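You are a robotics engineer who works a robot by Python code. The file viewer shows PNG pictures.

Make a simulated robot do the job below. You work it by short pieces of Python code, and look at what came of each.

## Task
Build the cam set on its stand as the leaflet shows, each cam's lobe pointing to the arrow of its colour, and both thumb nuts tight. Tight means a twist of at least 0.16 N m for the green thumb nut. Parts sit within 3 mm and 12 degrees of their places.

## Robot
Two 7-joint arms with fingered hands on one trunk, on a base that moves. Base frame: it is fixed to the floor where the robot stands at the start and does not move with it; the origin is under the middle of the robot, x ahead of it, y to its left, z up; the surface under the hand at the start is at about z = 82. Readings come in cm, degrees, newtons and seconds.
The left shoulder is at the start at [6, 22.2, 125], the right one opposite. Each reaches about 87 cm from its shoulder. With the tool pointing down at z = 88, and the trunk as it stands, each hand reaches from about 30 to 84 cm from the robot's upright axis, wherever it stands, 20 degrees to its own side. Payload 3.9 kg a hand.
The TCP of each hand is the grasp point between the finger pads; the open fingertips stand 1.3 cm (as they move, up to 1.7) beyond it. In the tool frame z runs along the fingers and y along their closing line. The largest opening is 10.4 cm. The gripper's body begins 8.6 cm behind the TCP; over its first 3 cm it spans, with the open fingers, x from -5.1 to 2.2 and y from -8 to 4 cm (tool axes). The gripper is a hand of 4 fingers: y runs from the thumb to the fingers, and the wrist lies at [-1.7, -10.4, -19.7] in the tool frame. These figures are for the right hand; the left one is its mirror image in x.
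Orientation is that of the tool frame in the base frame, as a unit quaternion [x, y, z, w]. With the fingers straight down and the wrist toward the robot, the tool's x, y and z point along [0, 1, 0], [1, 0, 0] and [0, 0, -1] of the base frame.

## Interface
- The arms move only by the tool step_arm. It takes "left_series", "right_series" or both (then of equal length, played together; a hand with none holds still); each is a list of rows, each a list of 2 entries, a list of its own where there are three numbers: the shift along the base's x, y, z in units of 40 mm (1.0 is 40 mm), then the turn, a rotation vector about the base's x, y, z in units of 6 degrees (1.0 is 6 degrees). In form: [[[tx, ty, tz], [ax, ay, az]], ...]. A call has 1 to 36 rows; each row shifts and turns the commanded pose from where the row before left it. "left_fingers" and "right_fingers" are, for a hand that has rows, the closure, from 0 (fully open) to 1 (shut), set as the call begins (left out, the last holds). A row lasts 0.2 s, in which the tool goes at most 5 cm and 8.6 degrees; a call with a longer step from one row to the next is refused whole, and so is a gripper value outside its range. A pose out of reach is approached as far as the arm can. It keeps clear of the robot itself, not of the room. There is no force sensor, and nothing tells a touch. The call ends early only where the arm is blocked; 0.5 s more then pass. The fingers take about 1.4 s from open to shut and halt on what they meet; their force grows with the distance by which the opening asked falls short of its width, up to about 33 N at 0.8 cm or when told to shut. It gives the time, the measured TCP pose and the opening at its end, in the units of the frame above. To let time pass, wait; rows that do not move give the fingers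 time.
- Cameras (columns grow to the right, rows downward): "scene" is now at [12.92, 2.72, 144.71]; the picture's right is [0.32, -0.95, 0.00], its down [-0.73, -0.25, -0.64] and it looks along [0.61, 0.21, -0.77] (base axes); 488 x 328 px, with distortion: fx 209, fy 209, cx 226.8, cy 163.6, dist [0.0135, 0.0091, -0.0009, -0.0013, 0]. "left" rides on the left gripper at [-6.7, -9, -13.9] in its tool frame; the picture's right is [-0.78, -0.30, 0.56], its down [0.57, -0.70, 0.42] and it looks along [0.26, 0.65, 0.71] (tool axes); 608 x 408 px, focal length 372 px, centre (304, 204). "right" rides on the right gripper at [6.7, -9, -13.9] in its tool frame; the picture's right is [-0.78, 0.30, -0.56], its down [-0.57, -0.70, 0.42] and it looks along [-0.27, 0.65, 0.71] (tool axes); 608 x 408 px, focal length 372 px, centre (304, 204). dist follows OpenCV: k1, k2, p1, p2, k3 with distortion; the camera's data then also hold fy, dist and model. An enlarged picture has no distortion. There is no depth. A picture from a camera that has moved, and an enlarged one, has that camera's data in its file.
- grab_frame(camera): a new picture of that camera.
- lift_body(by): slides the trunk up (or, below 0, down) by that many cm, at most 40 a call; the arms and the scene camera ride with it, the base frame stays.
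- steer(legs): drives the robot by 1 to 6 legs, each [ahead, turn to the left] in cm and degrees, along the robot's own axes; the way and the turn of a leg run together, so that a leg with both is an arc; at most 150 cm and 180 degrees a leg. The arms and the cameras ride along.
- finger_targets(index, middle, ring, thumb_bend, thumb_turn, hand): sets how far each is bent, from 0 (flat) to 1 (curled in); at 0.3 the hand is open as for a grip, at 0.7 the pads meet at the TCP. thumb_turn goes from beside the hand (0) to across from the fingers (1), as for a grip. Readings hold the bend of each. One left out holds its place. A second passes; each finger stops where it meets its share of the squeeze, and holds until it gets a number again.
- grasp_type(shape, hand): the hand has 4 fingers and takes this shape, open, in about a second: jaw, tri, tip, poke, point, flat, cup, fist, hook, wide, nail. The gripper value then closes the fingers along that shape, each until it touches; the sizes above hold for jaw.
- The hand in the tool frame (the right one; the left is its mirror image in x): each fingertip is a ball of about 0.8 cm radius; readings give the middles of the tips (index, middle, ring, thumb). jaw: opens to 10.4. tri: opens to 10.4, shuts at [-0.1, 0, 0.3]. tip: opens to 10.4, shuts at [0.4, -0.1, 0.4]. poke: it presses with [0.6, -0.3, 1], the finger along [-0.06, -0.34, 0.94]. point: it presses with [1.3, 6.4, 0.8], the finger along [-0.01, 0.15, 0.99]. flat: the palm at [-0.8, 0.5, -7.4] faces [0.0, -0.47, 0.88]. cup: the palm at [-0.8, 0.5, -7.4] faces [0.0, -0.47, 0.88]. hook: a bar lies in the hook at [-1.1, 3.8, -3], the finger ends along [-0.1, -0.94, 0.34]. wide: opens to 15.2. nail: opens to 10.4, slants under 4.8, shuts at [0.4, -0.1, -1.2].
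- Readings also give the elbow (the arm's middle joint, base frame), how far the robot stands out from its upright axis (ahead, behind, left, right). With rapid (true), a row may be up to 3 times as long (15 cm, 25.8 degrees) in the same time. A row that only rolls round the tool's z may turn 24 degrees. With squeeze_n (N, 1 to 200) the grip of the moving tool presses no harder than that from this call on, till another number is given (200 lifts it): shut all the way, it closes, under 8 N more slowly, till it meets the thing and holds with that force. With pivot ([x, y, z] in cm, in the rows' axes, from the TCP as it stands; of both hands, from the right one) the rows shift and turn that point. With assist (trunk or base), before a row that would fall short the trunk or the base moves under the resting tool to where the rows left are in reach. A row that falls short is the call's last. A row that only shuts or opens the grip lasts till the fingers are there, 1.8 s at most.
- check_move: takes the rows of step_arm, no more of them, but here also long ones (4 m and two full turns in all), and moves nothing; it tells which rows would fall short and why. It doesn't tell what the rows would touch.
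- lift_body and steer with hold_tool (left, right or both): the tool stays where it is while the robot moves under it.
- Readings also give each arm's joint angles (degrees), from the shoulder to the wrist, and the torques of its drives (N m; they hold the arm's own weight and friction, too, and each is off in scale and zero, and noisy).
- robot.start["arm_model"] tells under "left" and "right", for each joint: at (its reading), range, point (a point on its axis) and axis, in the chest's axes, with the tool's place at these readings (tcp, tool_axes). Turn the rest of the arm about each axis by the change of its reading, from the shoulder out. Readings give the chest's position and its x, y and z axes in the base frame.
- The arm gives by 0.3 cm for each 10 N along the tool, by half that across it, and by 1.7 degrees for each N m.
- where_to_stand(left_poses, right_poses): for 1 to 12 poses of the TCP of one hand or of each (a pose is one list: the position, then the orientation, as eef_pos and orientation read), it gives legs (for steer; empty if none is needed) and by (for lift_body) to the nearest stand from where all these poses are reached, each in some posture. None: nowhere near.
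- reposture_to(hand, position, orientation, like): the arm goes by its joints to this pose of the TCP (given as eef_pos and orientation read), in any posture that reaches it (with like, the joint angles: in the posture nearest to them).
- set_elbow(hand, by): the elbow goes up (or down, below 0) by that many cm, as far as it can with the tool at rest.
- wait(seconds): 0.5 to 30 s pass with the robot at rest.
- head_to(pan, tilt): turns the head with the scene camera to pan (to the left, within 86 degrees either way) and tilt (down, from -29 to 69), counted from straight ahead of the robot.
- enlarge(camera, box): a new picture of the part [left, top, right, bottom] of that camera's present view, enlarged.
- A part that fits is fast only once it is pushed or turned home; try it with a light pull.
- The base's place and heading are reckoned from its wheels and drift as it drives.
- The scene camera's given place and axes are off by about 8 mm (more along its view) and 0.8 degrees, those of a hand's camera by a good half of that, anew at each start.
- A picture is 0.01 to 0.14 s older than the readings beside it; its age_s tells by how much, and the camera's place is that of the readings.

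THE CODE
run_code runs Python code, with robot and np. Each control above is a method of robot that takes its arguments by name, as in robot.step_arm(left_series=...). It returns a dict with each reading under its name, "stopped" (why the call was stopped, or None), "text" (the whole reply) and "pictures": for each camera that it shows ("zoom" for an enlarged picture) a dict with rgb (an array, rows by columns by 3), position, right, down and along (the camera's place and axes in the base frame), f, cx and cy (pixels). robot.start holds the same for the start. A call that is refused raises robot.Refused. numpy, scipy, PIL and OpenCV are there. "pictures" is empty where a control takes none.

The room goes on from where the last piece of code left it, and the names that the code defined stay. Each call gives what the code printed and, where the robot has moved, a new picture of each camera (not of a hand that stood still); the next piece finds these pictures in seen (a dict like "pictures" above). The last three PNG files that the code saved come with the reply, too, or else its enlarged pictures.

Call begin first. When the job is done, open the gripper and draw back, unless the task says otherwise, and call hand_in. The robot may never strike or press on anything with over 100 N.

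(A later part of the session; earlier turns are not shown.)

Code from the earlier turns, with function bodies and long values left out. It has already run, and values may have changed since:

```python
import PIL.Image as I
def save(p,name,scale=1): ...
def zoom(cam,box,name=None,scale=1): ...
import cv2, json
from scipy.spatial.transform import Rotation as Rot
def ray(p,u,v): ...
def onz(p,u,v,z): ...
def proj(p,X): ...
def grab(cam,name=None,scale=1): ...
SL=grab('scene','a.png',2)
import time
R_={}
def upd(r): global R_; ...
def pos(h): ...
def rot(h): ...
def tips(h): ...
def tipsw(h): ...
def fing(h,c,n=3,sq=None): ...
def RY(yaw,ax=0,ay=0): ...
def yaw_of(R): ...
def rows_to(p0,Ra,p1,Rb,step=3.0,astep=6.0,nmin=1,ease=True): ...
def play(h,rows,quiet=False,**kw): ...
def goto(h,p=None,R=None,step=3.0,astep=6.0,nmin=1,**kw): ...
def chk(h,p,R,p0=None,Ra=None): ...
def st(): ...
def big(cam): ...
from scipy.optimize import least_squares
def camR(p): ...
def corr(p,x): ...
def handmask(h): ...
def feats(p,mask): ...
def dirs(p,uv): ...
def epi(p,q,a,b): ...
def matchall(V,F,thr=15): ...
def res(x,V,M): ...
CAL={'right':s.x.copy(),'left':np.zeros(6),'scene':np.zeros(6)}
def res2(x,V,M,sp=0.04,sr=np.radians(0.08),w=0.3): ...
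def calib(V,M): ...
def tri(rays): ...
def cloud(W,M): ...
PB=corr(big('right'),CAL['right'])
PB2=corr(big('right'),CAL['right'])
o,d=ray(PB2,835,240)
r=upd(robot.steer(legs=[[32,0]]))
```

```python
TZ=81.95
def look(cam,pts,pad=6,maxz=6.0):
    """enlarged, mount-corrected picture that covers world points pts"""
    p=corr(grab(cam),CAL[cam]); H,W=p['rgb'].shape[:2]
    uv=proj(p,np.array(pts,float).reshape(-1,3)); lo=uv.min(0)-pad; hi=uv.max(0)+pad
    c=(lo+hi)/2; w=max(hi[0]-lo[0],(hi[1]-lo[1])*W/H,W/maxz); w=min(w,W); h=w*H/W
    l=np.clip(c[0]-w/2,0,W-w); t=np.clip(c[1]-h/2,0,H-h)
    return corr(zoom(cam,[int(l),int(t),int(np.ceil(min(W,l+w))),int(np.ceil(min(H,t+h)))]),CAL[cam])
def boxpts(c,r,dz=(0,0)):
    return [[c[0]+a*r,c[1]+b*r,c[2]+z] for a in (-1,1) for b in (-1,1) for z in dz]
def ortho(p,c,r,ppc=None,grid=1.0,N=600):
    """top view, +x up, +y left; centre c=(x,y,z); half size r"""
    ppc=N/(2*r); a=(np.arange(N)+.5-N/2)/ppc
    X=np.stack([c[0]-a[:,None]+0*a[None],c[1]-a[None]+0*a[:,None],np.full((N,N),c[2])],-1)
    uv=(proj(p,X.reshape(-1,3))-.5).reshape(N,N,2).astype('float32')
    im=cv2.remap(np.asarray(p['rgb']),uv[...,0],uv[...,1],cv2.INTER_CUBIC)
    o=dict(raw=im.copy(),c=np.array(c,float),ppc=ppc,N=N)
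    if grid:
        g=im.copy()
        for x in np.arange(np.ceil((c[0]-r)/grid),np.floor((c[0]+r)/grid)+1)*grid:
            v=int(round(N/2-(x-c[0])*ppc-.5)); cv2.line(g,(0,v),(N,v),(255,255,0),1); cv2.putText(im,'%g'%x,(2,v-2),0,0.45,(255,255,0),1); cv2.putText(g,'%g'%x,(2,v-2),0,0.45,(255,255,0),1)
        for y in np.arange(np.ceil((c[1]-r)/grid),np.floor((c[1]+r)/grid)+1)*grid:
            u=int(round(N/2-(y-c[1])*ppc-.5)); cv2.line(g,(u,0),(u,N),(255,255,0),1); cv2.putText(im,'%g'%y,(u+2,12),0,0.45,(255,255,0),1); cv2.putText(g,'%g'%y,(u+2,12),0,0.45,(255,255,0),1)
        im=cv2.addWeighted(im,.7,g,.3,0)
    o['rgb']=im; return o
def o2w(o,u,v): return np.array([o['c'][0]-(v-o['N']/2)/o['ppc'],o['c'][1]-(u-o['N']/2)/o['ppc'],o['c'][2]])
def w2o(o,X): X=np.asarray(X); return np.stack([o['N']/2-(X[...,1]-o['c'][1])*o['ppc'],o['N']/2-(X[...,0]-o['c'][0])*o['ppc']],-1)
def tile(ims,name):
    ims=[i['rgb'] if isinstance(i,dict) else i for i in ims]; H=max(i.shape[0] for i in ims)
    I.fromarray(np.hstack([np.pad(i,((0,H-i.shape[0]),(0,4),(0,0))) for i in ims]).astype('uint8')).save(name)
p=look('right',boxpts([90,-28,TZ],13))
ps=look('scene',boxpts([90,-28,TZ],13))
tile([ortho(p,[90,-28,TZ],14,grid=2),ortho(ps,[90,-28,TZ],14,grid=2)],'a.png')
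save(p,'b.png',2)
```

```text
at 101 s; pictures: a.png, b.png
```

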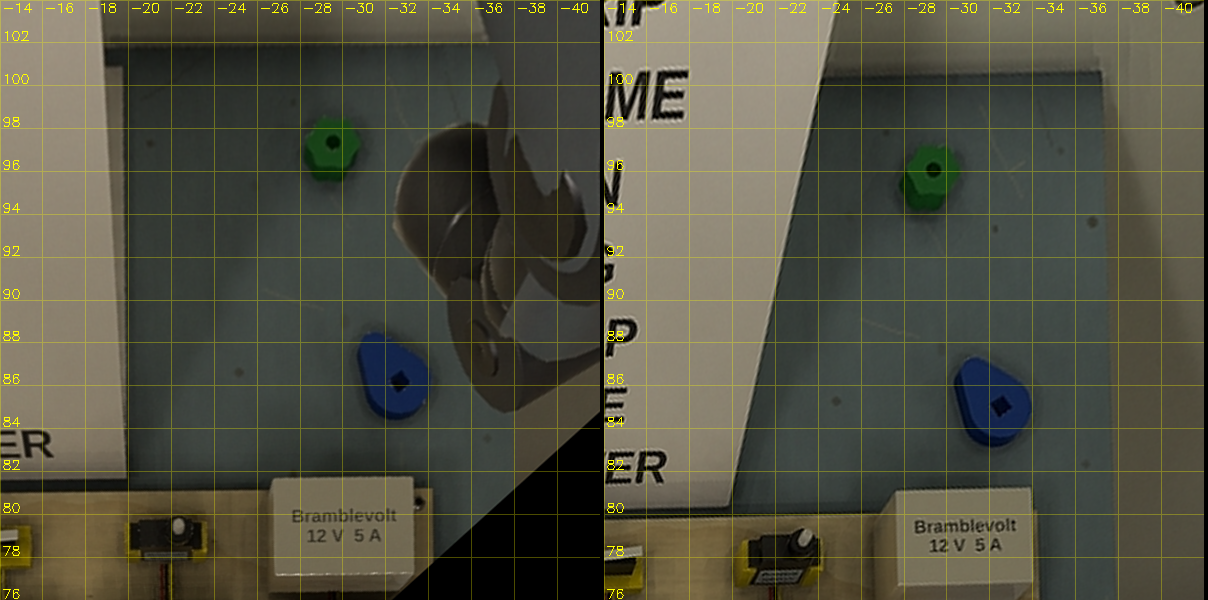

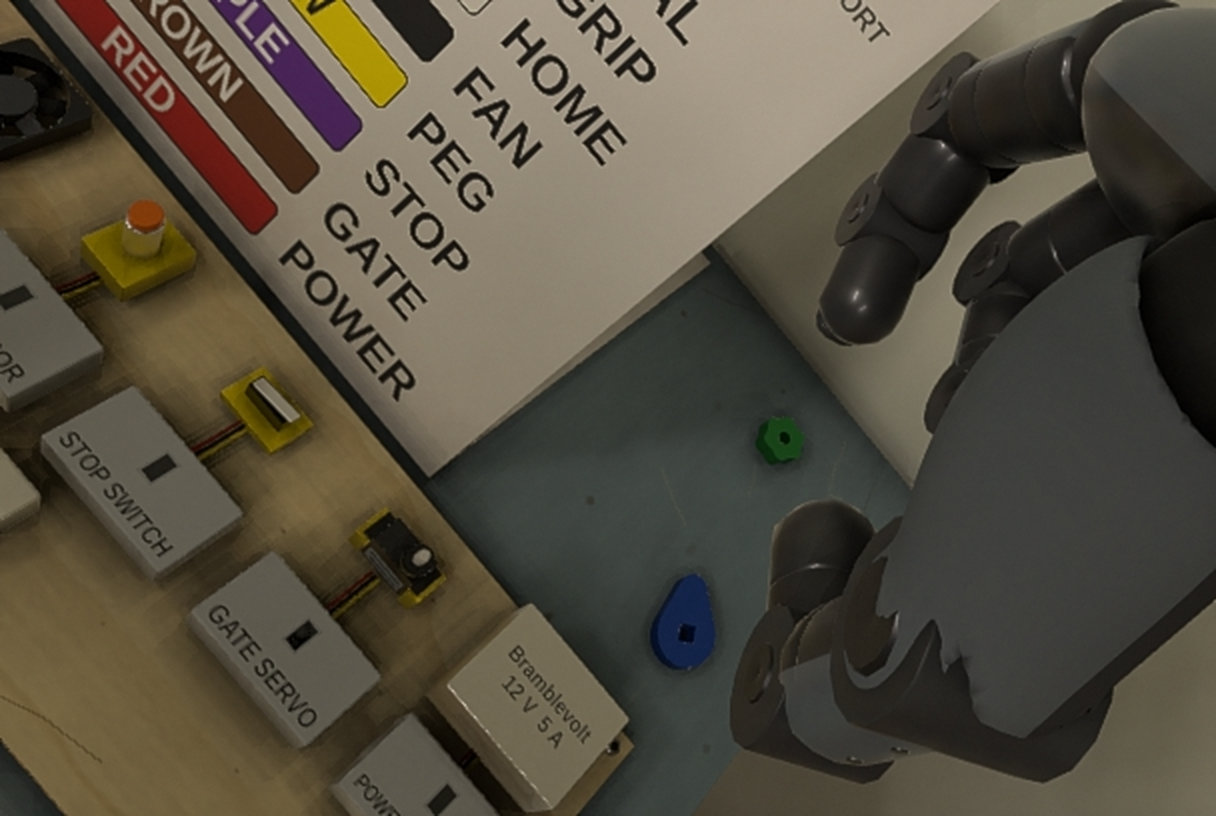

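```python
AM=robot.start['arm_model']
def fk(h,q,chest=None):
    m=AM[h]; Rm=np.eye(3); t=np.zeros(3); pts=[]; axs=[]
    for i in range(7):
        a=np.array(m['axis'][i]); a=a/np.linalg.norm(a); p=np.array(m['point'][i])
        pts.append(Rm@p+t); axs.append(Rm@a)
        Ri=Rot.from_rotvec(a*np.radians(q[i]-m['at'][i])).as_matrix()
        t=t+Rm@(p-Ri@p); Rm=Rm@Ri
    P=Rm@np.array(m['tcp'])+t; T=Rm@np.array(m['tool_axes']).T
    if chest is None: c=np.array(R_['chest position']); C=np.array(R_['chest axes']).T
    else: c=np.array(chest[:3],float); C=Rot.from_euler('z',chest[3],degrees=True).as_matrix()
    return C@P+c,Rot.from_matrix(C@T),np.array(pts)@C.T+c,np.array(axs)@C.T
def ik(h,p,R,q0,chest=None,wq=0.002):
    rg=np.array(AM[h]['range']); q0=np.clip(q0,rg[:,0]+1,rg[:,1]-1)
    def f(q):
        P,T,_,_=fk(h,q,chest); return np.r_[P-p,(T*R.inv()).as_rotvec()*20,(q-q0)*wq]
    s=least_squares(f,q0,bounds=(rg[:,0],rg[:,1]),max_nfev=40)
    return s.x,np.linalg.norm(s.fun[:6])
def postures(h,p,R,chest=None,n=25,seed=0,show=True):
    rg=np.array(AM[h]['range']); rs=np.random.RandomState(seed); out=[]
    for k in range(n):
        q,e=ik(h,np.array(p,float),R,rs.uniform(rg[:,0]*.7+rg[:,1]*.3,rg[:,0]*.3+rg[:,1]*.7) if k%2 else rs.uniform(rg[:,0],rg[:,1]),chest)
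        if e<0.1:
            mg=np.minimum(q-rg[:,0],rg[:,1]-q).min()
            if all(np.abs(q-o[1]).max()>15 for o in out): out.append((mg,q,fk(h,q,chest)[2]))
    out.sort(key=lambda o:-o[0])
    if show:
        for mg,q,pts in out[:8]: print('  margin %.0f'%mg,q.round(0),'elbow',pts[3].round(0),'wrist',pts[5].round(0))
    return out
P,T,pts,_=fk('right',R_['right_joint angles']); print(P-pos('right'),np.degrees((T*rot('right').inv()).as_rotvec()),pts[3],pts[5])
t0=time.time()
for nm,p,R in [('nut',[96.8,-29.4,82],RY(90,0,-20)),('cam120',[85.9,-32.6,82],RY(120)),('cam-60',[85.9,-32.6,82],RY(-60))]:
    for cz in (125,115):
        print(nm,cz); postures('right',p,R,[31.9,-0.1,cz,0],n=14)
print(time.time()-t0, RY(90,0,-20).apply([0,0,1]))
```

```text
[-0.15265335 -0.04287911  0.00539857] [-0.1240515  -0.01565232 -0.0272345 ] [ 38.70465218 -49.98925423 133.71399134] [ 66.49335649 -30.09814277 131.69793843]
nut 125
  margin 54 [ 36.  45. -33.  65.  94. -61. -96.] elbow [ 58. -40. 110.] wrist [ 92. -40. 101.]
  margin 44 [ 52.  54. -83.  46. -30.  50.  51.] elbow [ 60. -41. 116.] wrist [ 92. -40. 101.]
  margin 39 [ 40.  45. -44.  41. -67.  60.  59.] elbow [ 59. -39. 111.] wrist [ 92. -40. 101.]
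  margin 38 [ 31.  28.  -5.  64.  67. -77. -99.] elbow [ 57. -34. 105.] wrist [ 92. -40. 101.]
  margin 22 [  67.   -1.   92.   48.  -24.  -88. -138.] elbow [ 67. -19. 113.] wrist [ 92. -40. 101.]
  margin 0 [  85.   39. -147.   45. -146.  -51. -141.] elbow [ 68. -32. 125.] wrist [ 92. -40. 101.]
  margin 0 [ 54.  -2.  89.  56. 164.  93.  32.] elbow [ 64. -20. 108.] wrist [ 92. -40. 101.]
nut 115
  margin 58 [ 62.  66. -89.  62. -29.  50.  60.] elbow [ 59. -44. 113.] wrist [ 92. -40. 101.]
  margin 58 [ 54.  64. -72.  60. -43.  54.  65.] elbow [ 59. -44. 110.] wrist [ 92. -40. 101.]
  margin 56 [ 47.  61. -57.  58. -56.  59.  69.] elbow [ 58. -44. 107.] wrist [ 92. -40. 101.]
  margin 49 [ 37.  55. -31.  79.  96. -66. -84.] elbow [ 57. -43. 104.] wrist [ 92. -40. 101.]
  margin 48 [ 40.  53. -36.  56. -74.  67.  72.] elbow [ 58. -42. 104.] wrist [ 92. -40. 101.]
  margin 32 [ 31.  36.  -6.  78.  72. -83. -86.] elbow [ 57. -37.  97.] wrist [ 92. -40. 101.]
  margin 15 [  75.   -6.   91.   62.  -28. -100. -135.] elbow [ 68. -16. 107.] wrist [ 92. -40. 101.]
  margin 0 [ 101.   49. -147.   62. -154.  -49. -135.] elbow [ 66. -34. 124.] wrist [ 92. -40. 101.]
cam120 125
  margin 33 [ 56.  53. -89.  40. -44.  82.  43.] elbow [ 62. -40. 117.] wrist [ 93. -41. 102.]
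  margin 24 [ 45.  47. -54.  36. -73.  91.  47.] elbow [ 60. -39. 113.] wrist [ 93. -41. 102.]
  margin 14 [  36.   39.  -23.   61.   82. -101. -110.] elbow [ 58. -38. 109.] wrist [ 93. -41. 102.]
  margin 7 [ 68.  -0. 109.  61. 113. 108.   5.] elbow [ 67. -20. 113.] wrist [ 93. -41. 102.]
  margin 6 [ 82.  10. 141.  61.  83.  92.   3.] elbow [ 69. -22. 120.] wrist [ 93. -41. 102.]
  margin 6 [  64.    2.   88.   40.  -44. -109. -150.] elbow [ 67. -21. 113.] wrist [ 93. -41. 102.]
cam120 115
  margin 29 [ 62.  65. -85.  55. -46.  86.  53.] elbow [ 60. -44. 112.] wrist [ 93. -41. 102.]
  margin 18 [ 47.  58. -50.  52. -71.  97.  58.] elbow [ 59. -43. 107.] wrist [ 93. -41. 102.]
  margin 8 [  37.   49.  -22.   75.   94. -107.  -98.] elbow [ 57. -42. 102.] wrist [ 93. -41. 102.]
  margin 5 [ 98.  10. 142.  75.  74.  96.   0.] elbow [ 70. -20. 118.] wrist [ 93. -41. 102.]
  margin 0 [ 81.  -3. 113.  76. 101. 115.  -1.] elbow [ 68. -16. 109.] wrist [ 93. -41. 102.]
  margin 0 [  80.   -1.  105.   53.  -65. -115. -157.] elbow [ 69. -17. 109.] wrist [ 93. -41. 102.]
cam-60 125
  margin 31 [  65.   65.  -92.   92. -133.   71.  -62.] elbow [ 60. -43. 123.] wrist [ 79. -24. 102.]
  margin 28 [ 25.  56. -56. 103.  19. -87. 114.] elbow [ 52. -44. 110.] wrist [ 79. -24. 102.]
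  margin 26 [  7.  22. -20.  95. -14. -89.  82.] elbow [ 46. -32.  98.] wrist [ 79. -24. 102.]
  margin 22 [  47.   65.  -68.   93. -142.   78.  -70.] elbow [ 57. -45. 118.] wrist [ 79. -24. 102.]
  margin 0 [ 14. -23.  21.  89. -53. -68.  50.] elbow [ 47. -12.  99.] wrist [ 79. -24. 102.]
cam-60 115
  margin 36 [  71.   75.  -87.  102. -126.   79.  -68.] elbow [ 58. -46. 118.] wrist [ 79. -24. 102.]
  margin 28 [  50.   73.  -61.  103. -135.   87.  -75.] elbow [ 55. -47. 112.] wrist [ 79. -24. 102.]
  margin 22 [ 36.  69. -58. 116.  33. -93. 117.] elbow [ 53. -47. 107.] wrist [ 79. -24. 102.]
  margin 15 [  11.   10.   -8.  104.  -24. -100.   64.] elbow [ 48. -27.  88.] wrist [ 79. -24. 102.]
  margin 11 [  12.   27.  -19.  107.   -7. -104.   78.] elbow [ 48. -34.  90.] wrist [ 79. -24. 102.]
  margin 0 [ 19. -23.  18. 100. -52. -82.  41.] elbow [ 50. -11.  90.] wrist [ 79. -24. 102.]
9.997612476348877 [ 3.42020143e-01  8.05508555e-18 -9.39692621e-01]
at 101 s; pictures: none, as the robot has not moved
```

```python
def repo(h,p,R,like=None):
    kw=dict(hand=h,position=[float(x) for x in p],orientation=R.as_quat().tolist())
    if like is not None: kw['like']=[float(x) for x in like]
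    r=upd(robot.reposture_to(**kw))
    if r['stopped']: print('STOPPED',r['stopped'])
    return r
goto('right',[70,-28,114],RY(10))
q,e=ik('right',np.array([72,-32,108.]),RY(90),np.array([62,66,-89,62,-29,50,60.])); print(q,e)
repo('right',[72,-32,108],RY(90),q); st()
p=look('scene',boxpts(pos('right')-[0,3,0],7,(-2,20))); save(p,'a.png',2)
```

```text
[ 66.24448328 113.50856546 -82.96549858 110.63853221 -36.18413212
  68.52857615  84.7599815 ] 0.0010563074381028192
left [ 63.97  44.94 121.97] yaw 0.0 z [ 0.     0.003 -1.   ] w 7.3 nail q [-29.1, 61.2, 73.2, 139.5, 92.8, -100.3, 18.0] elbow [29.9, 48.24, 115.68]
right [ 71.96 -32.01 108.02] yaw 90.0 z [ 0.     0.004 -1.   ] w 3.12 nail q [70.9, 113.3, -88.0, 110.5, -36.6, 68.3, 84.6] elbow [40.69, -49.71, 134.97]
t 107.1 base [32.0, -0.13, -0.2] chest [31.95, -0.22, 125.01]
at 107 s; pictures: scene, right, a.png
```

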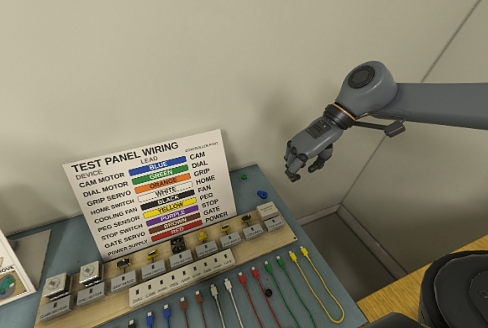

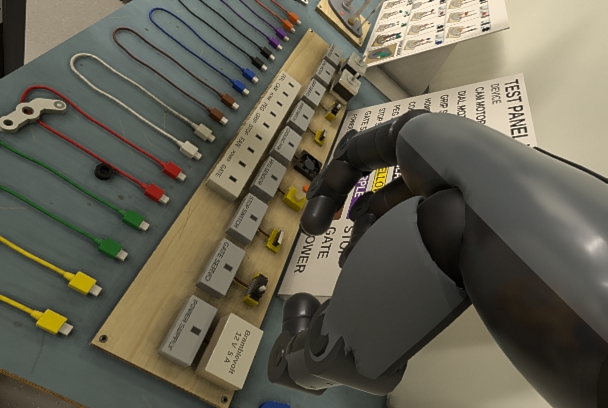

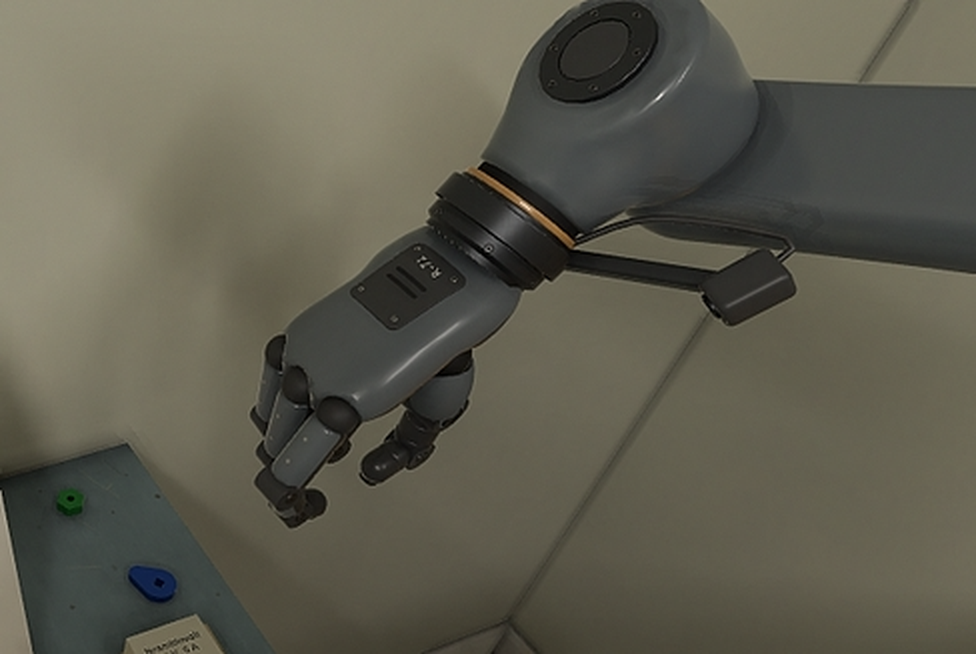

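```python
goto('right',[88,-35,95],RY(80)); st()
V1=look('right',boxpts([85.9,-32.6,TZ],3)); N1=look('right',boxpts([96.8,-29.4,TZ],3)); G1=corr(big('right'),CAL['right'])
goto('right',[85.5,-32.5,89],RY(118)); st()
V2=look('right',boxpts([85.9,-32.6,TZ],3))
tile([ortho(V1,[85.9,-32.4,TZ+.8],3),ortho(V2,[85.9,-32.4,TZ+.8],3)],'a.png')
save(G1,'b.png')
```

```text
left [ 63.96  44.94 121.97] yaw 0.0 z [ 0.     0.003 -1.   ] w 7.3 nail q [-29.1, 61.2, 73.2, 139.5, 92.8, -100.3, 18.0] elbow [29.9, 48.24, 115.68]
right [ 88.07 -35.02  94.88] yaw 79.9 z [ 0.  0. -1.] w 3.12 nail q [63.4, 78.6, -90.3, 69.3, -32.4, 62.2, 79.6] elbow [55.72, -47.26, 126.24]
t 109.2 base [32.0, -0.13, -0.2] chest [31.94, -0.22, 125.01]
left [ 63.98  44.92 121.97] yaw 0.0 z [ 0.     0.003 -1.   ] w 7.3 nail q [-29.2, 60.9, 73.0, 139.7, 92.6, -100.2, 17.9] elbow [29.48, 47.94, 115.61]
right [ 85.46 -32.5   88.96] yaw 118.0 z [ 0.005 -0.003 -1.   ] w 3.12 nail q [64.2, 64.2, -94.9, 55.9, -39.3, 80.1, 50.0] elbow [60.32, -43.39, 123.14]
t 111.2 base [32.0, -0.13, -0.2] chest [32.0, -0.14, 125.23]
at 111 s; pictures: scene, right, a.png, b.png
```

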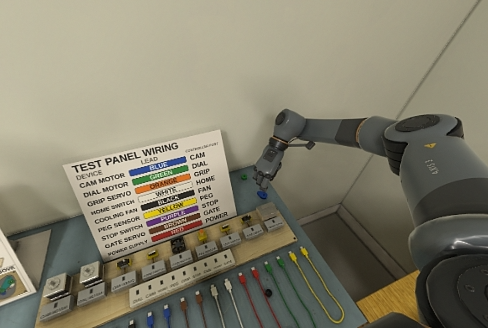

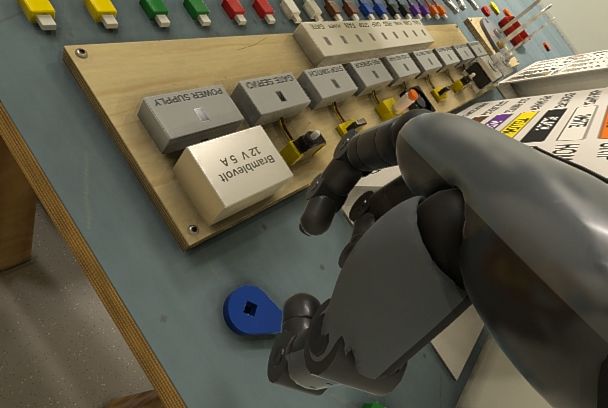

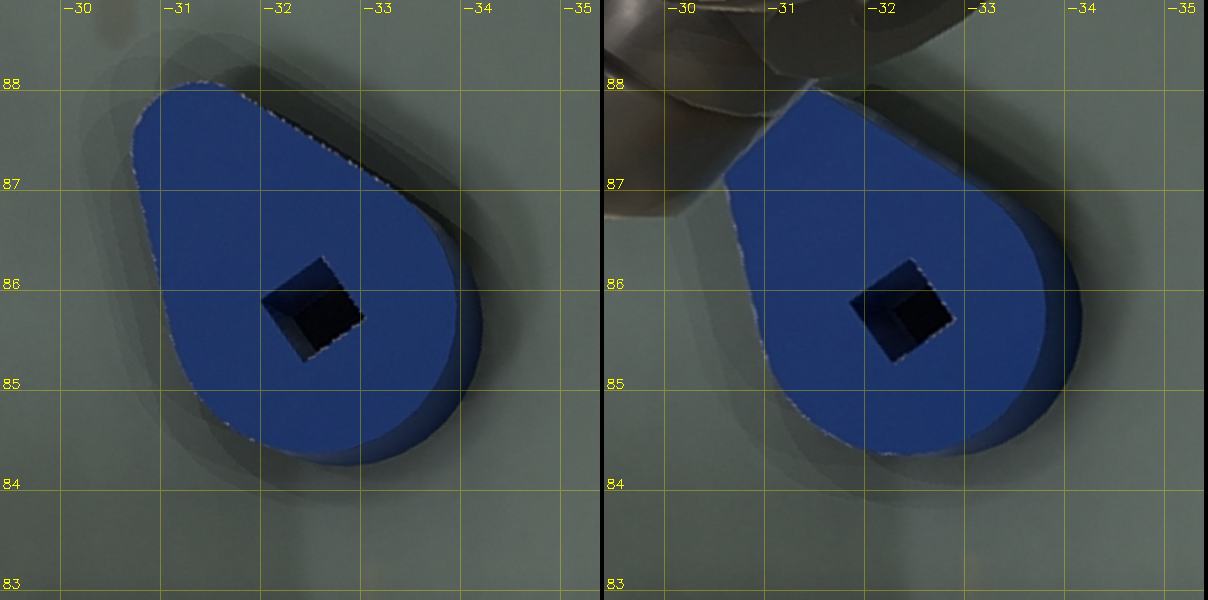

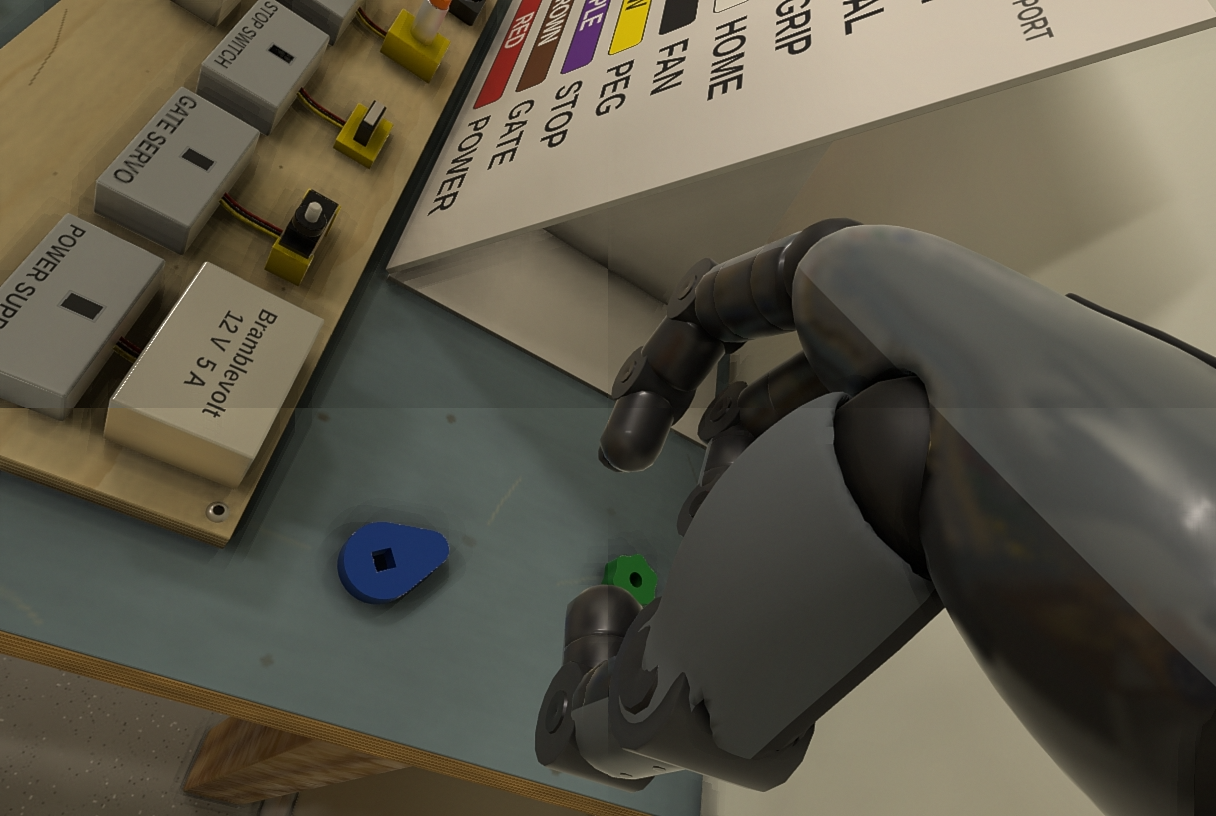

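```python
SG={'right':1,'left':-1}
def mid(h,w=2.9): return np.array([0.46*SG[h],-0.06,0.])
def skew(h,w): return SG[h]*np.degrees(np.arctan2(0.82,w+1.6))
def clos(w): return float(np.clip(1-w/10.35,0,1))
def shift(h,d,n=1,w=(0,0,0),**kw):
    return play(h,[[(np.array(d,float)/4/n).tolist(),(np.array(w,float)/6/n).tolist()]]*n,**kw)
def jac(h):
    P,T,pts,ax=fk(h,R_[h+'_joint angles'])
    return np.vstack([np.cross(ax,(P-pts)/100).T,ax.T])
def tq(h): return np.array(R_[h+'_joint torques'],float)
def wrench(h,t0):
    return np.linalg.lstsq(jac(h).T,-(tq(h)-t0),rcond=None)[0]
h='right'; fing(h,clos(3.9),2)
R=RY(125-skew(h,2.9)); c=np.array([85.8,-32.42,TZ])
goto(h,c-R.apply(mid(h))+[0,0,2.0],R,step=1.5)
goto(h,c-R.apply(mid(h))+[0,0,0.8],R,step=1.0)
print(pos(h),tipsw(h)[[0,3]].round(2),R_['right_grip_width'])
p=look('right',boxpts(c,3.5)); save(p,'a.png',1.5)
ps=look('scene',boxpts(c,4,(0,6))); save(ps,'b.png',2)
```

```text
[ 86.15 -31.94  82.79] [[ 84.06 -30.09  84.  ]
 [ 87.31 -34.44  84.12]] 3.86
at 114 s; pictures: scene, right, a.png, b.png
```

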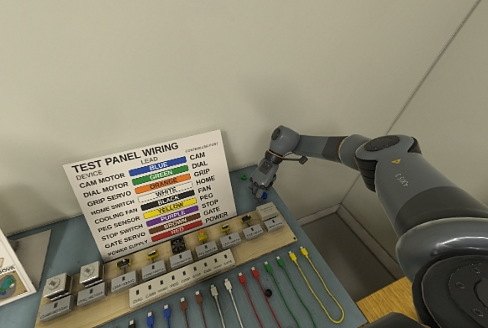

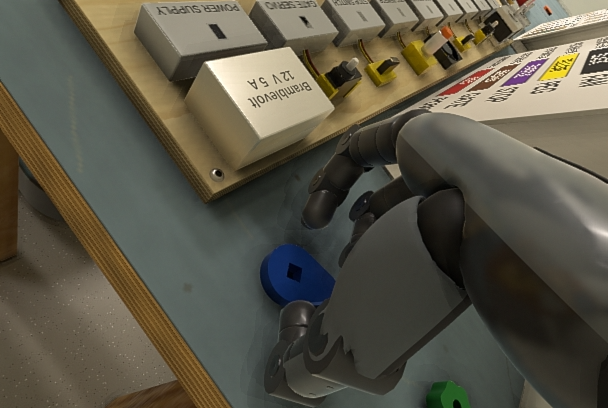

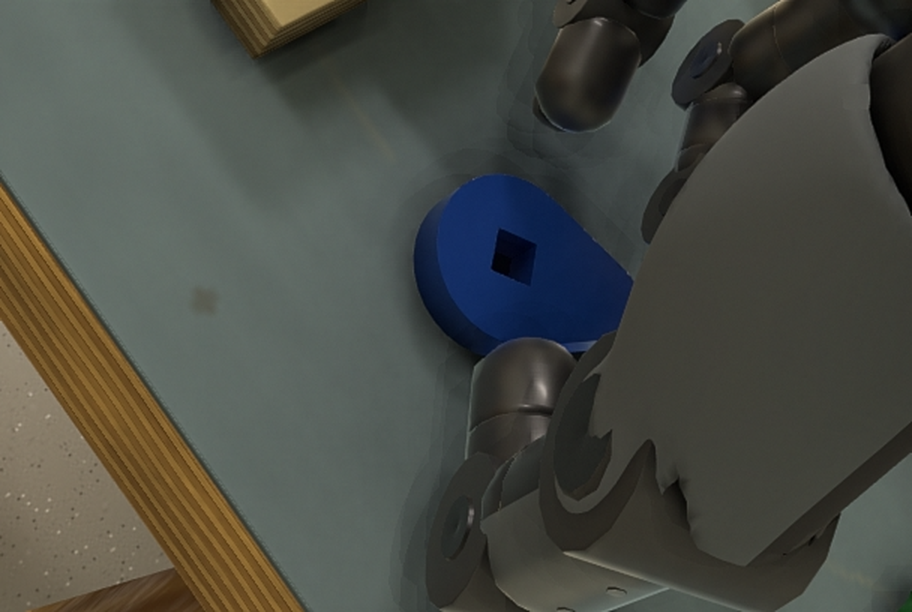

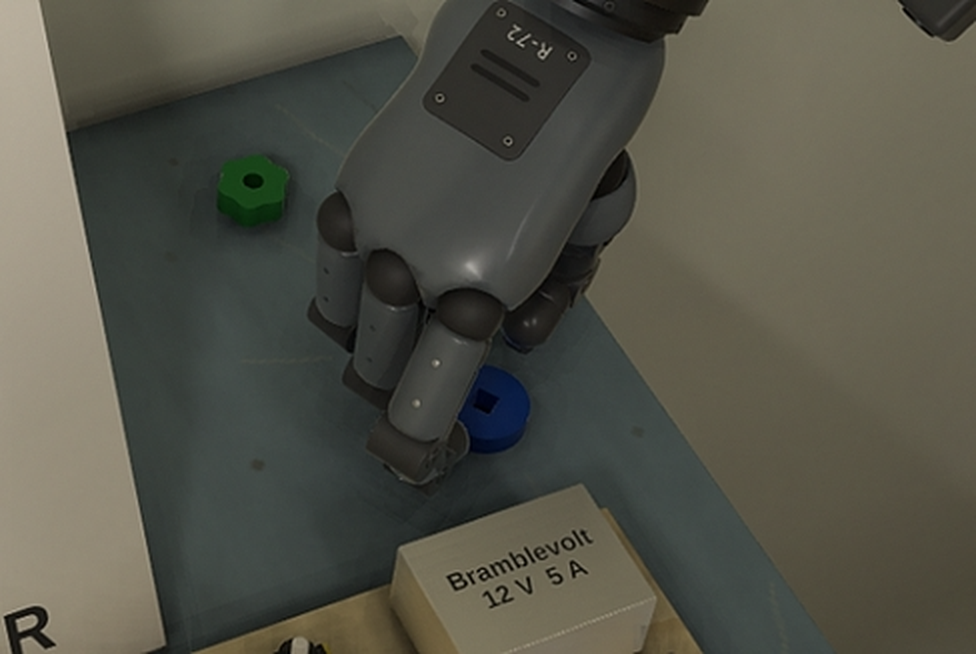

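```python
shift(h,[0.08,-0.1,-0.5],2); t0=tq(h)
for k in range(7):
    shift(h,[0,0,-0.12],1)
    print(pos(h),tips(h)[[0,3]].tolist(),wrench(h,t0).round(1),R_['right_grip_width'])
    if wrench(h,t0)[2]>6: break
p=look('right',boxpts(c,3.5)); save(p,'a.png',1.5)
```

```text
[ 86.17 -32.18  82.16] [[1.12, 2.56, -1.21], [0.0, -2.76, -1.33]] [ 2.5 -0.3 -1.7  0.2  0.5  0.1] 3.86
[ 86.4  -32.14  82.09] [[1.12, 2.56, -1.21], [0.0, -2.76, -1.33]] [ 1.7 -0.4 -1.3  0.2  0.4  0.1] 3.86
[ 86.34 -32.2   82.07] [[1.12, 2.56, -1.21], [0.0, -2.76, -1.33]] [ 3.5 -0.2 -2.1  0.3  0.8  0.2] 3.86
[ 86.5  -32.11  81.84] [[1.12, 2.56, -1.21], [0.0, -2.76, -1.33]] [ 1.3  0.2 -1.3  0.2  0.2 -0. ] 3.86
[ 86.4  -32.1   81.73] [[1.12, 2.56, -1.21], [0.0, -2.76, -1.33]] [-1.5  0.9  0.4 -0.1 -0.4 -0.2] 3.86
[ 86.29 -32.27  81.59] [[1.12, 2.56, -1.21], [0.0, -2.76, -1.33]] [ 3.3 -0.4 -1.8  0.3  0.7  0.2] 3.86
[ 86.31 -32.28  81.56] [[1.12, 2.56, -1.21], [0.0, -2.76, -1.33]] [-0.2  0.5  1.8 -0.2 -0.  -0.1] 3.91
at 118 s; pictures: scene, right, a.png
```

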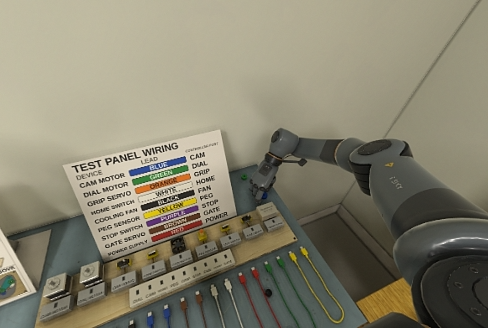

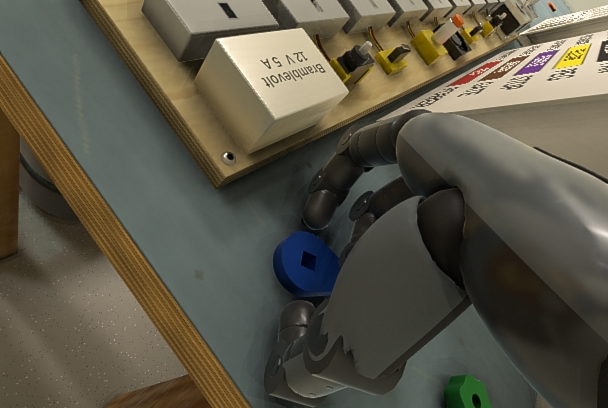

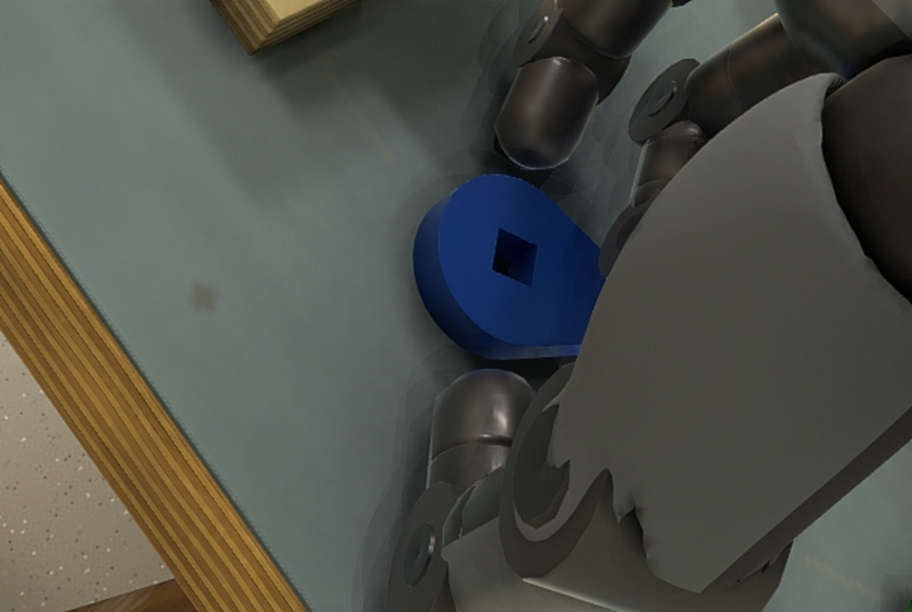

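```python
shift(h,[0,0,-0.05],1)
r=fing(h,1.0,1,sq=5); print(pos(h),tips(h)[[0,3]].tolist(),R_['right_grip_width'],R_['time'])
r=fing(h,1.0,3); print(pos(h),tips(h)[[0,3]].tolist(),R_['right_grip_width'],R_['time'])
pa=look('right',boxpts(c,2.5))
shift(h,[0,0,3.2],4); print(pos(h),tips(h)[[0,3]].tolist(),R_['right_grip_width'])
pb=look('right',boxpts(c+[0,0,3.2],2.5)); tile([pa,pb],'a.png')
ps=look('scene',boxpts(c,4,(0,6))); save(ps,'b.png',2)
```

```text
[ 86.31 -32.16  81.57] [[0.92, 1.84, -1.2], [0.02, -2.34, -1.34]] 2.95 119.3
[ 86.3  -32.17  81.59] [[0.9, 1.75, -1.2], [0.03, -2.19, -1.29]] 2.43 120.4
[ 86.34 -32.11  84.57] [[0.9, 1.75, -1.2], [-0.04, -2.23, -1.29]] 2.42
at 122 s; pictures: scene, right, a.png, b.png
```

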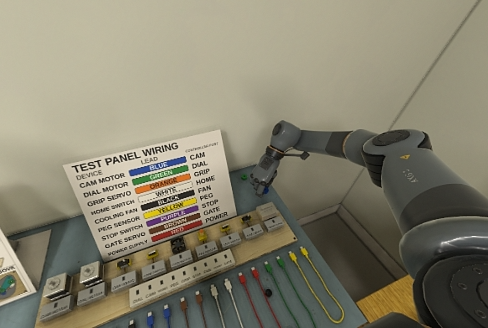

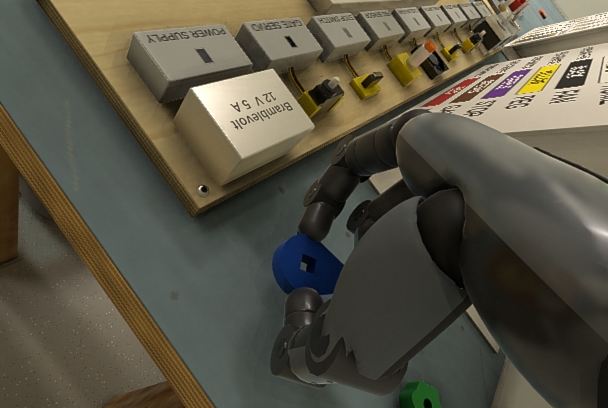

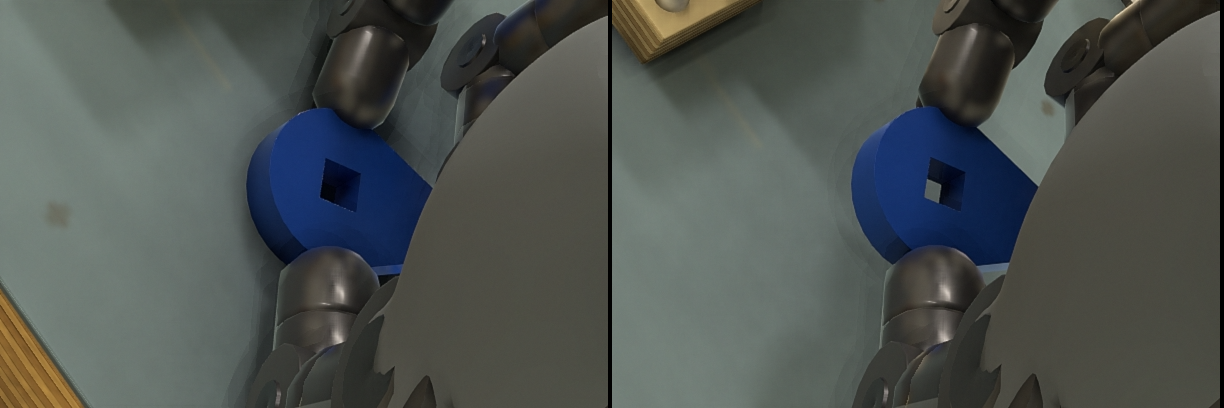

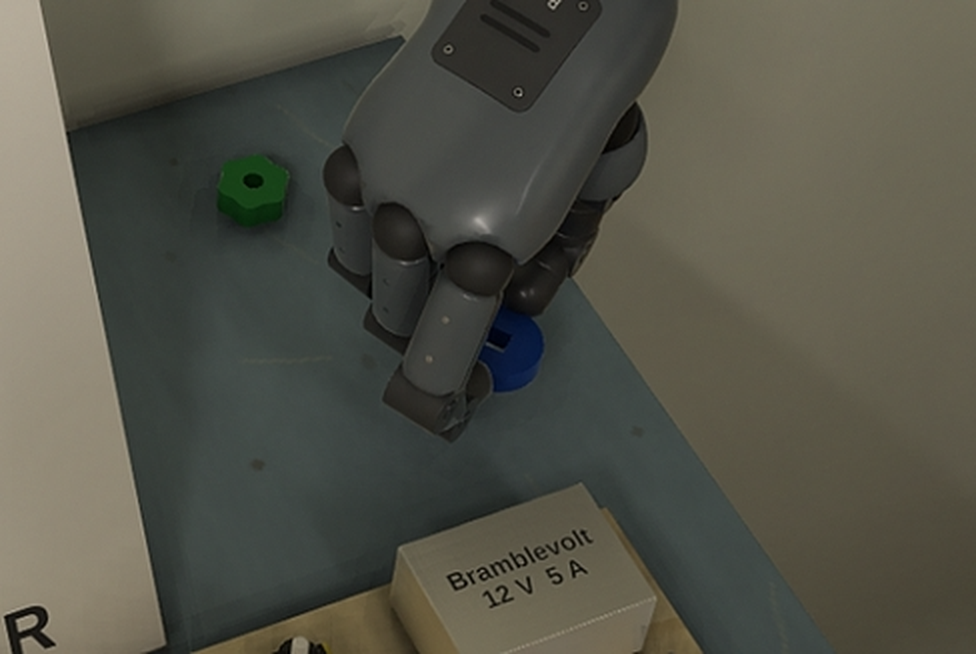

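```python
goto(h,[84,-32,93],step=2); goto(h,[72,-28,100],RY(100))
upd(robot.head_to(pan=75,tilt=55))
ps=corr(big('scene'),CAL['scene'])
tile([ortho(ps,[60,52,TZ],24,grid=4,N=960)],'a.png'); st()
```

```text
Traceback (most recent call last):
  File "code26", line 4, in <module>
    ps=corr(big('scene'),CAL['scene'])
            ~~~^^^^^^^^^
  File "code11", line 9, in big
    out[j*H:(j+1)*H,i*W:(i+1)*W]=p['rgb']
    ~~~^^^^^^^^^^^^^^^^^^^^^^^^^
ValueError: could not broadcast input array from shape (327,488,3) into shape (328,488,3)
at 127 s; pictures: scene, right, 218_zoom.png
```

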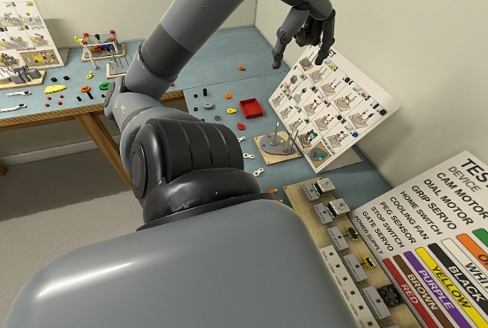

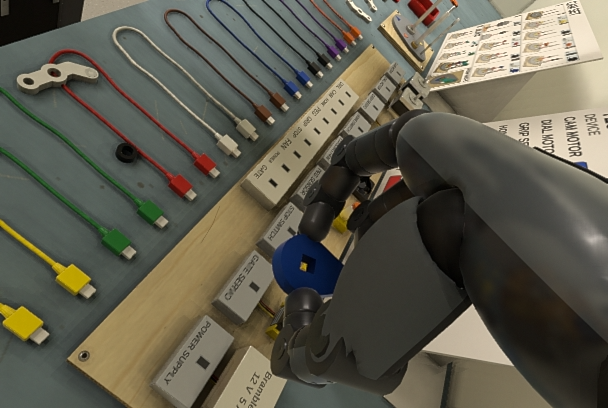

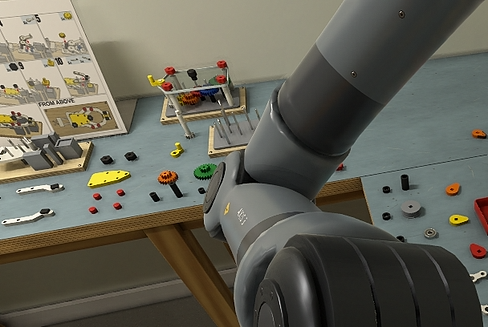

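```python
L0=robot.start['pictures']['left']
tile([ortho(SL,[58,55,TZ],22,grid=4,N=600),ortho(L0,[58,45,TZ],20,grid=2,N=600)],'a.png'); st()
for p,y in [([52,38,82],60),([52,38,82],90),([52,38,82],30),([66,40,82],60),([50,-3,82],90)]:
    print(p,y,chk('right',p,RY(y))[:200])
```

```text
left [ 63.98  44.93 121.97] yaw 0.0 z [ 0.     0.003 -1.   ] w 7.3 nail q [-29.2, 60.4, 72.7, 140.0, 92.2, -100.0, 17.7] elbow [29.4, 48.13, 115.93]
right [ 71.96 -27.92 100.11] yaw 99.9 z [-0.002  0.002 -1.   ] w 2.41 nail q [64.2, 101.7, -89.6, 109.6, -41.1, 61.1, 78.0] elbow [45.81, -50.34, 132.59]
t 127.1 base [32.0, -0.13, -0.2] chest [31.94, -0.14, 125.51]
[52, 38, 82] 60 right hand would fall short: row 13, 15 (row 13: the arm would meet the robot's body; short by 3.5 cm and 2.0 degrees; no clear posture reaches the last pose from here; it does with the tool turned by
[52, 38, 82] 90 right hand would fall short: row 14, 15 (row 14: the arm would meet the robot's body; short by 1.4 cm and 0.0 degrees; the last pose is in reach with the trunk moved by -20.0 cm; with assist the robot
[52, 38, 82] 30 right hand would fall short: row 13, 14, 15 (row 13: the arm would meet the robot's body; short by 0.9 cm and 1.0 degrees; no clear posture reaches the last pose from here; with assist the robot looks
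[66, 40, 82] 60 right hand would fall short: row 13, 14, 15 (row 13: the arm would meet the robot's body; short by 4.4 cm and 2.0 degrees; no clear posture reaches the last pose from here; with assist the robot looks
[50, -3, 82] 90 every row is in reach
right fingertips at the last pose, as now bent (base frame): [[49.1, -1.2, 83.1], [51.1, -3.2, 87.5], [53.0, -3.5, 88.1], [50.0, -5.2, 83.2]]
at 127 s; pictures: scene, a.png
```

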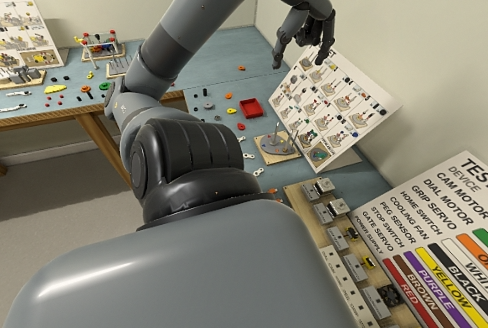

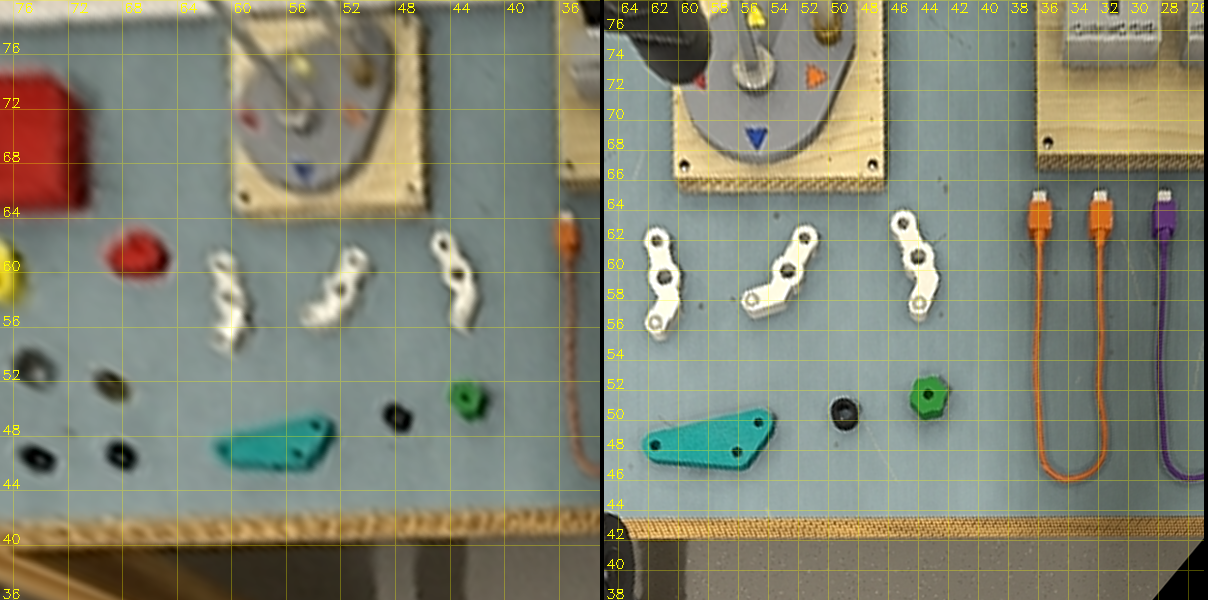

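```python
goto('right',[72,-24,104],RY(90))
r=upd(robot.steer(legs=[[-18,0],[0,35]])); print(r['stopped'])
upd(robot.head_to(pan=5,tilt=50)); st()
for p,y in [([69,41.7,81.6],80),([69,41.7,81.6],50),([69,41.7,81.6],100)]:
    print(p,y,chk('right',p,RY(y))[:300])
```

```text
None
left [ 14.64  54.95 121.99] yaw 35.0 z [ 0.  0. -1.] w 7.3 nail q [-28.7, 61.8, 73.6, 139.1, 93.3, -100.8, 18.2] elbow [-15.26, 38.03, 115.39]
right [ 60.48   3.25 103.99] yaw 125.3 z [ 0.003 -0.001 -1.   ] w 2.41 nail q [69.3, 105.5, -87.4, 117.7, -42.1, 56.4, 94.6] elbow [52.95, -33.92, 133.16]
t 133.2 base [13.97, -0.11, 34.8] chest [14.12, -0.2, 124.68]
[69, 41.7, 81.6] 80 every row is in reach
right fingertips at the last pose, as now bent (base frame): [[68.5, 43.5, 82.7], [70.1, 41.2, 87.1], [71.9, 40.6, 87.7], [68.7, 39.4, 82.8]]
[69, 41.7, 81.6] 50 every row is in reach
right fingertips at the last pose, as now bent (base frame): [[69.5, 43.6, 82.7], [69.8, 40.7, 87.1], [71.0, 39.3, 87.7], [67.6, 39.9, 82.8]]
[69, 41.7, 81.6] 100 every row is in reach
right fingertips at the last pose, as now bent (base frame): [[67.8, 43.2, 82.7], [70.2, 41.6, 87.1], [72.1, 41.6, 87.7], [69.4, 39.4, 82.8]]
at 133 s; pictures: scene, right, left
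```

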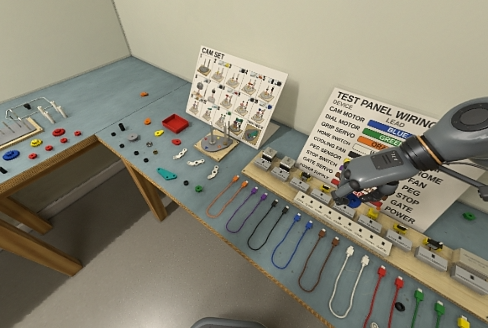

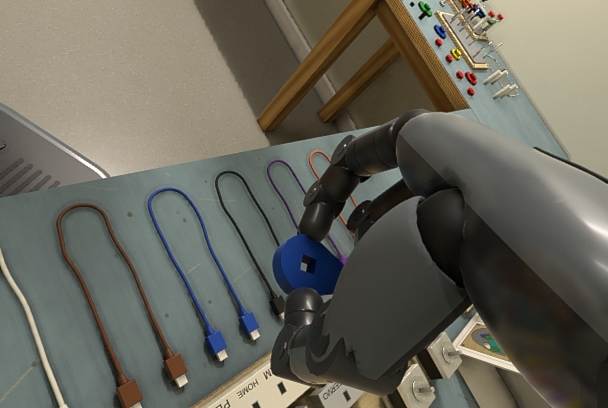

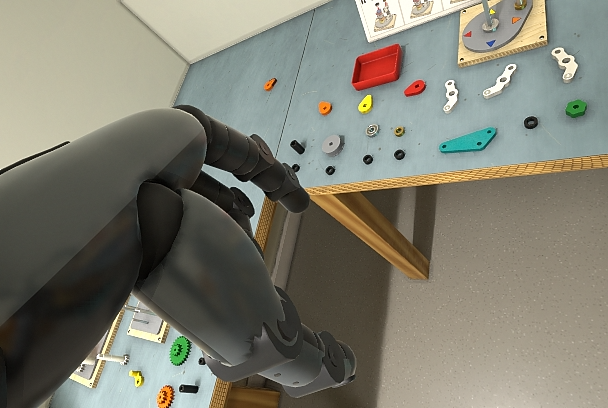

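```python
goto('right',[62,34,100],RY(60)); goto('right',[66,41,92],RY(45),step=2); st()
p=corr(big('right'),CAL['right']); ps=look('scene',boxpts([66,42,TZ],10))
tile([ortho(p,[66,44,TZ],12,grid=2),ortho(ps,[66,44,TZ],12,grid=2)],'a.png')
```

```text
goto off by [ 0.18 -1.6   0.13] 3.47
goto off by [-3.52 -8.39  7.68] 18.65
left [ 14.53  55.01 121.97] yaw 35.0 z [ 0.  0. -1.] w 7.3 nail q [-28.6, 61.9, 73.7, 139.1, 93.4, -100.9, 18.3] elbow [-15.26, 38.03, 115.39]
right [62.48 32.61 99.68] yaw 63.6 z [-0.005  0.005 -1.   ] w 2.29 nail q [30.1, 3.2, -6.5, 98.8, -163.7, 89.7, 172.3] elbow [47.11, -3.88, 100.97]
t 138.3 base [13.97, -0.11, 34.8] chest [14.12, -0.28, 124.52]
at 138 s; pictures: scene, right, a.png
```

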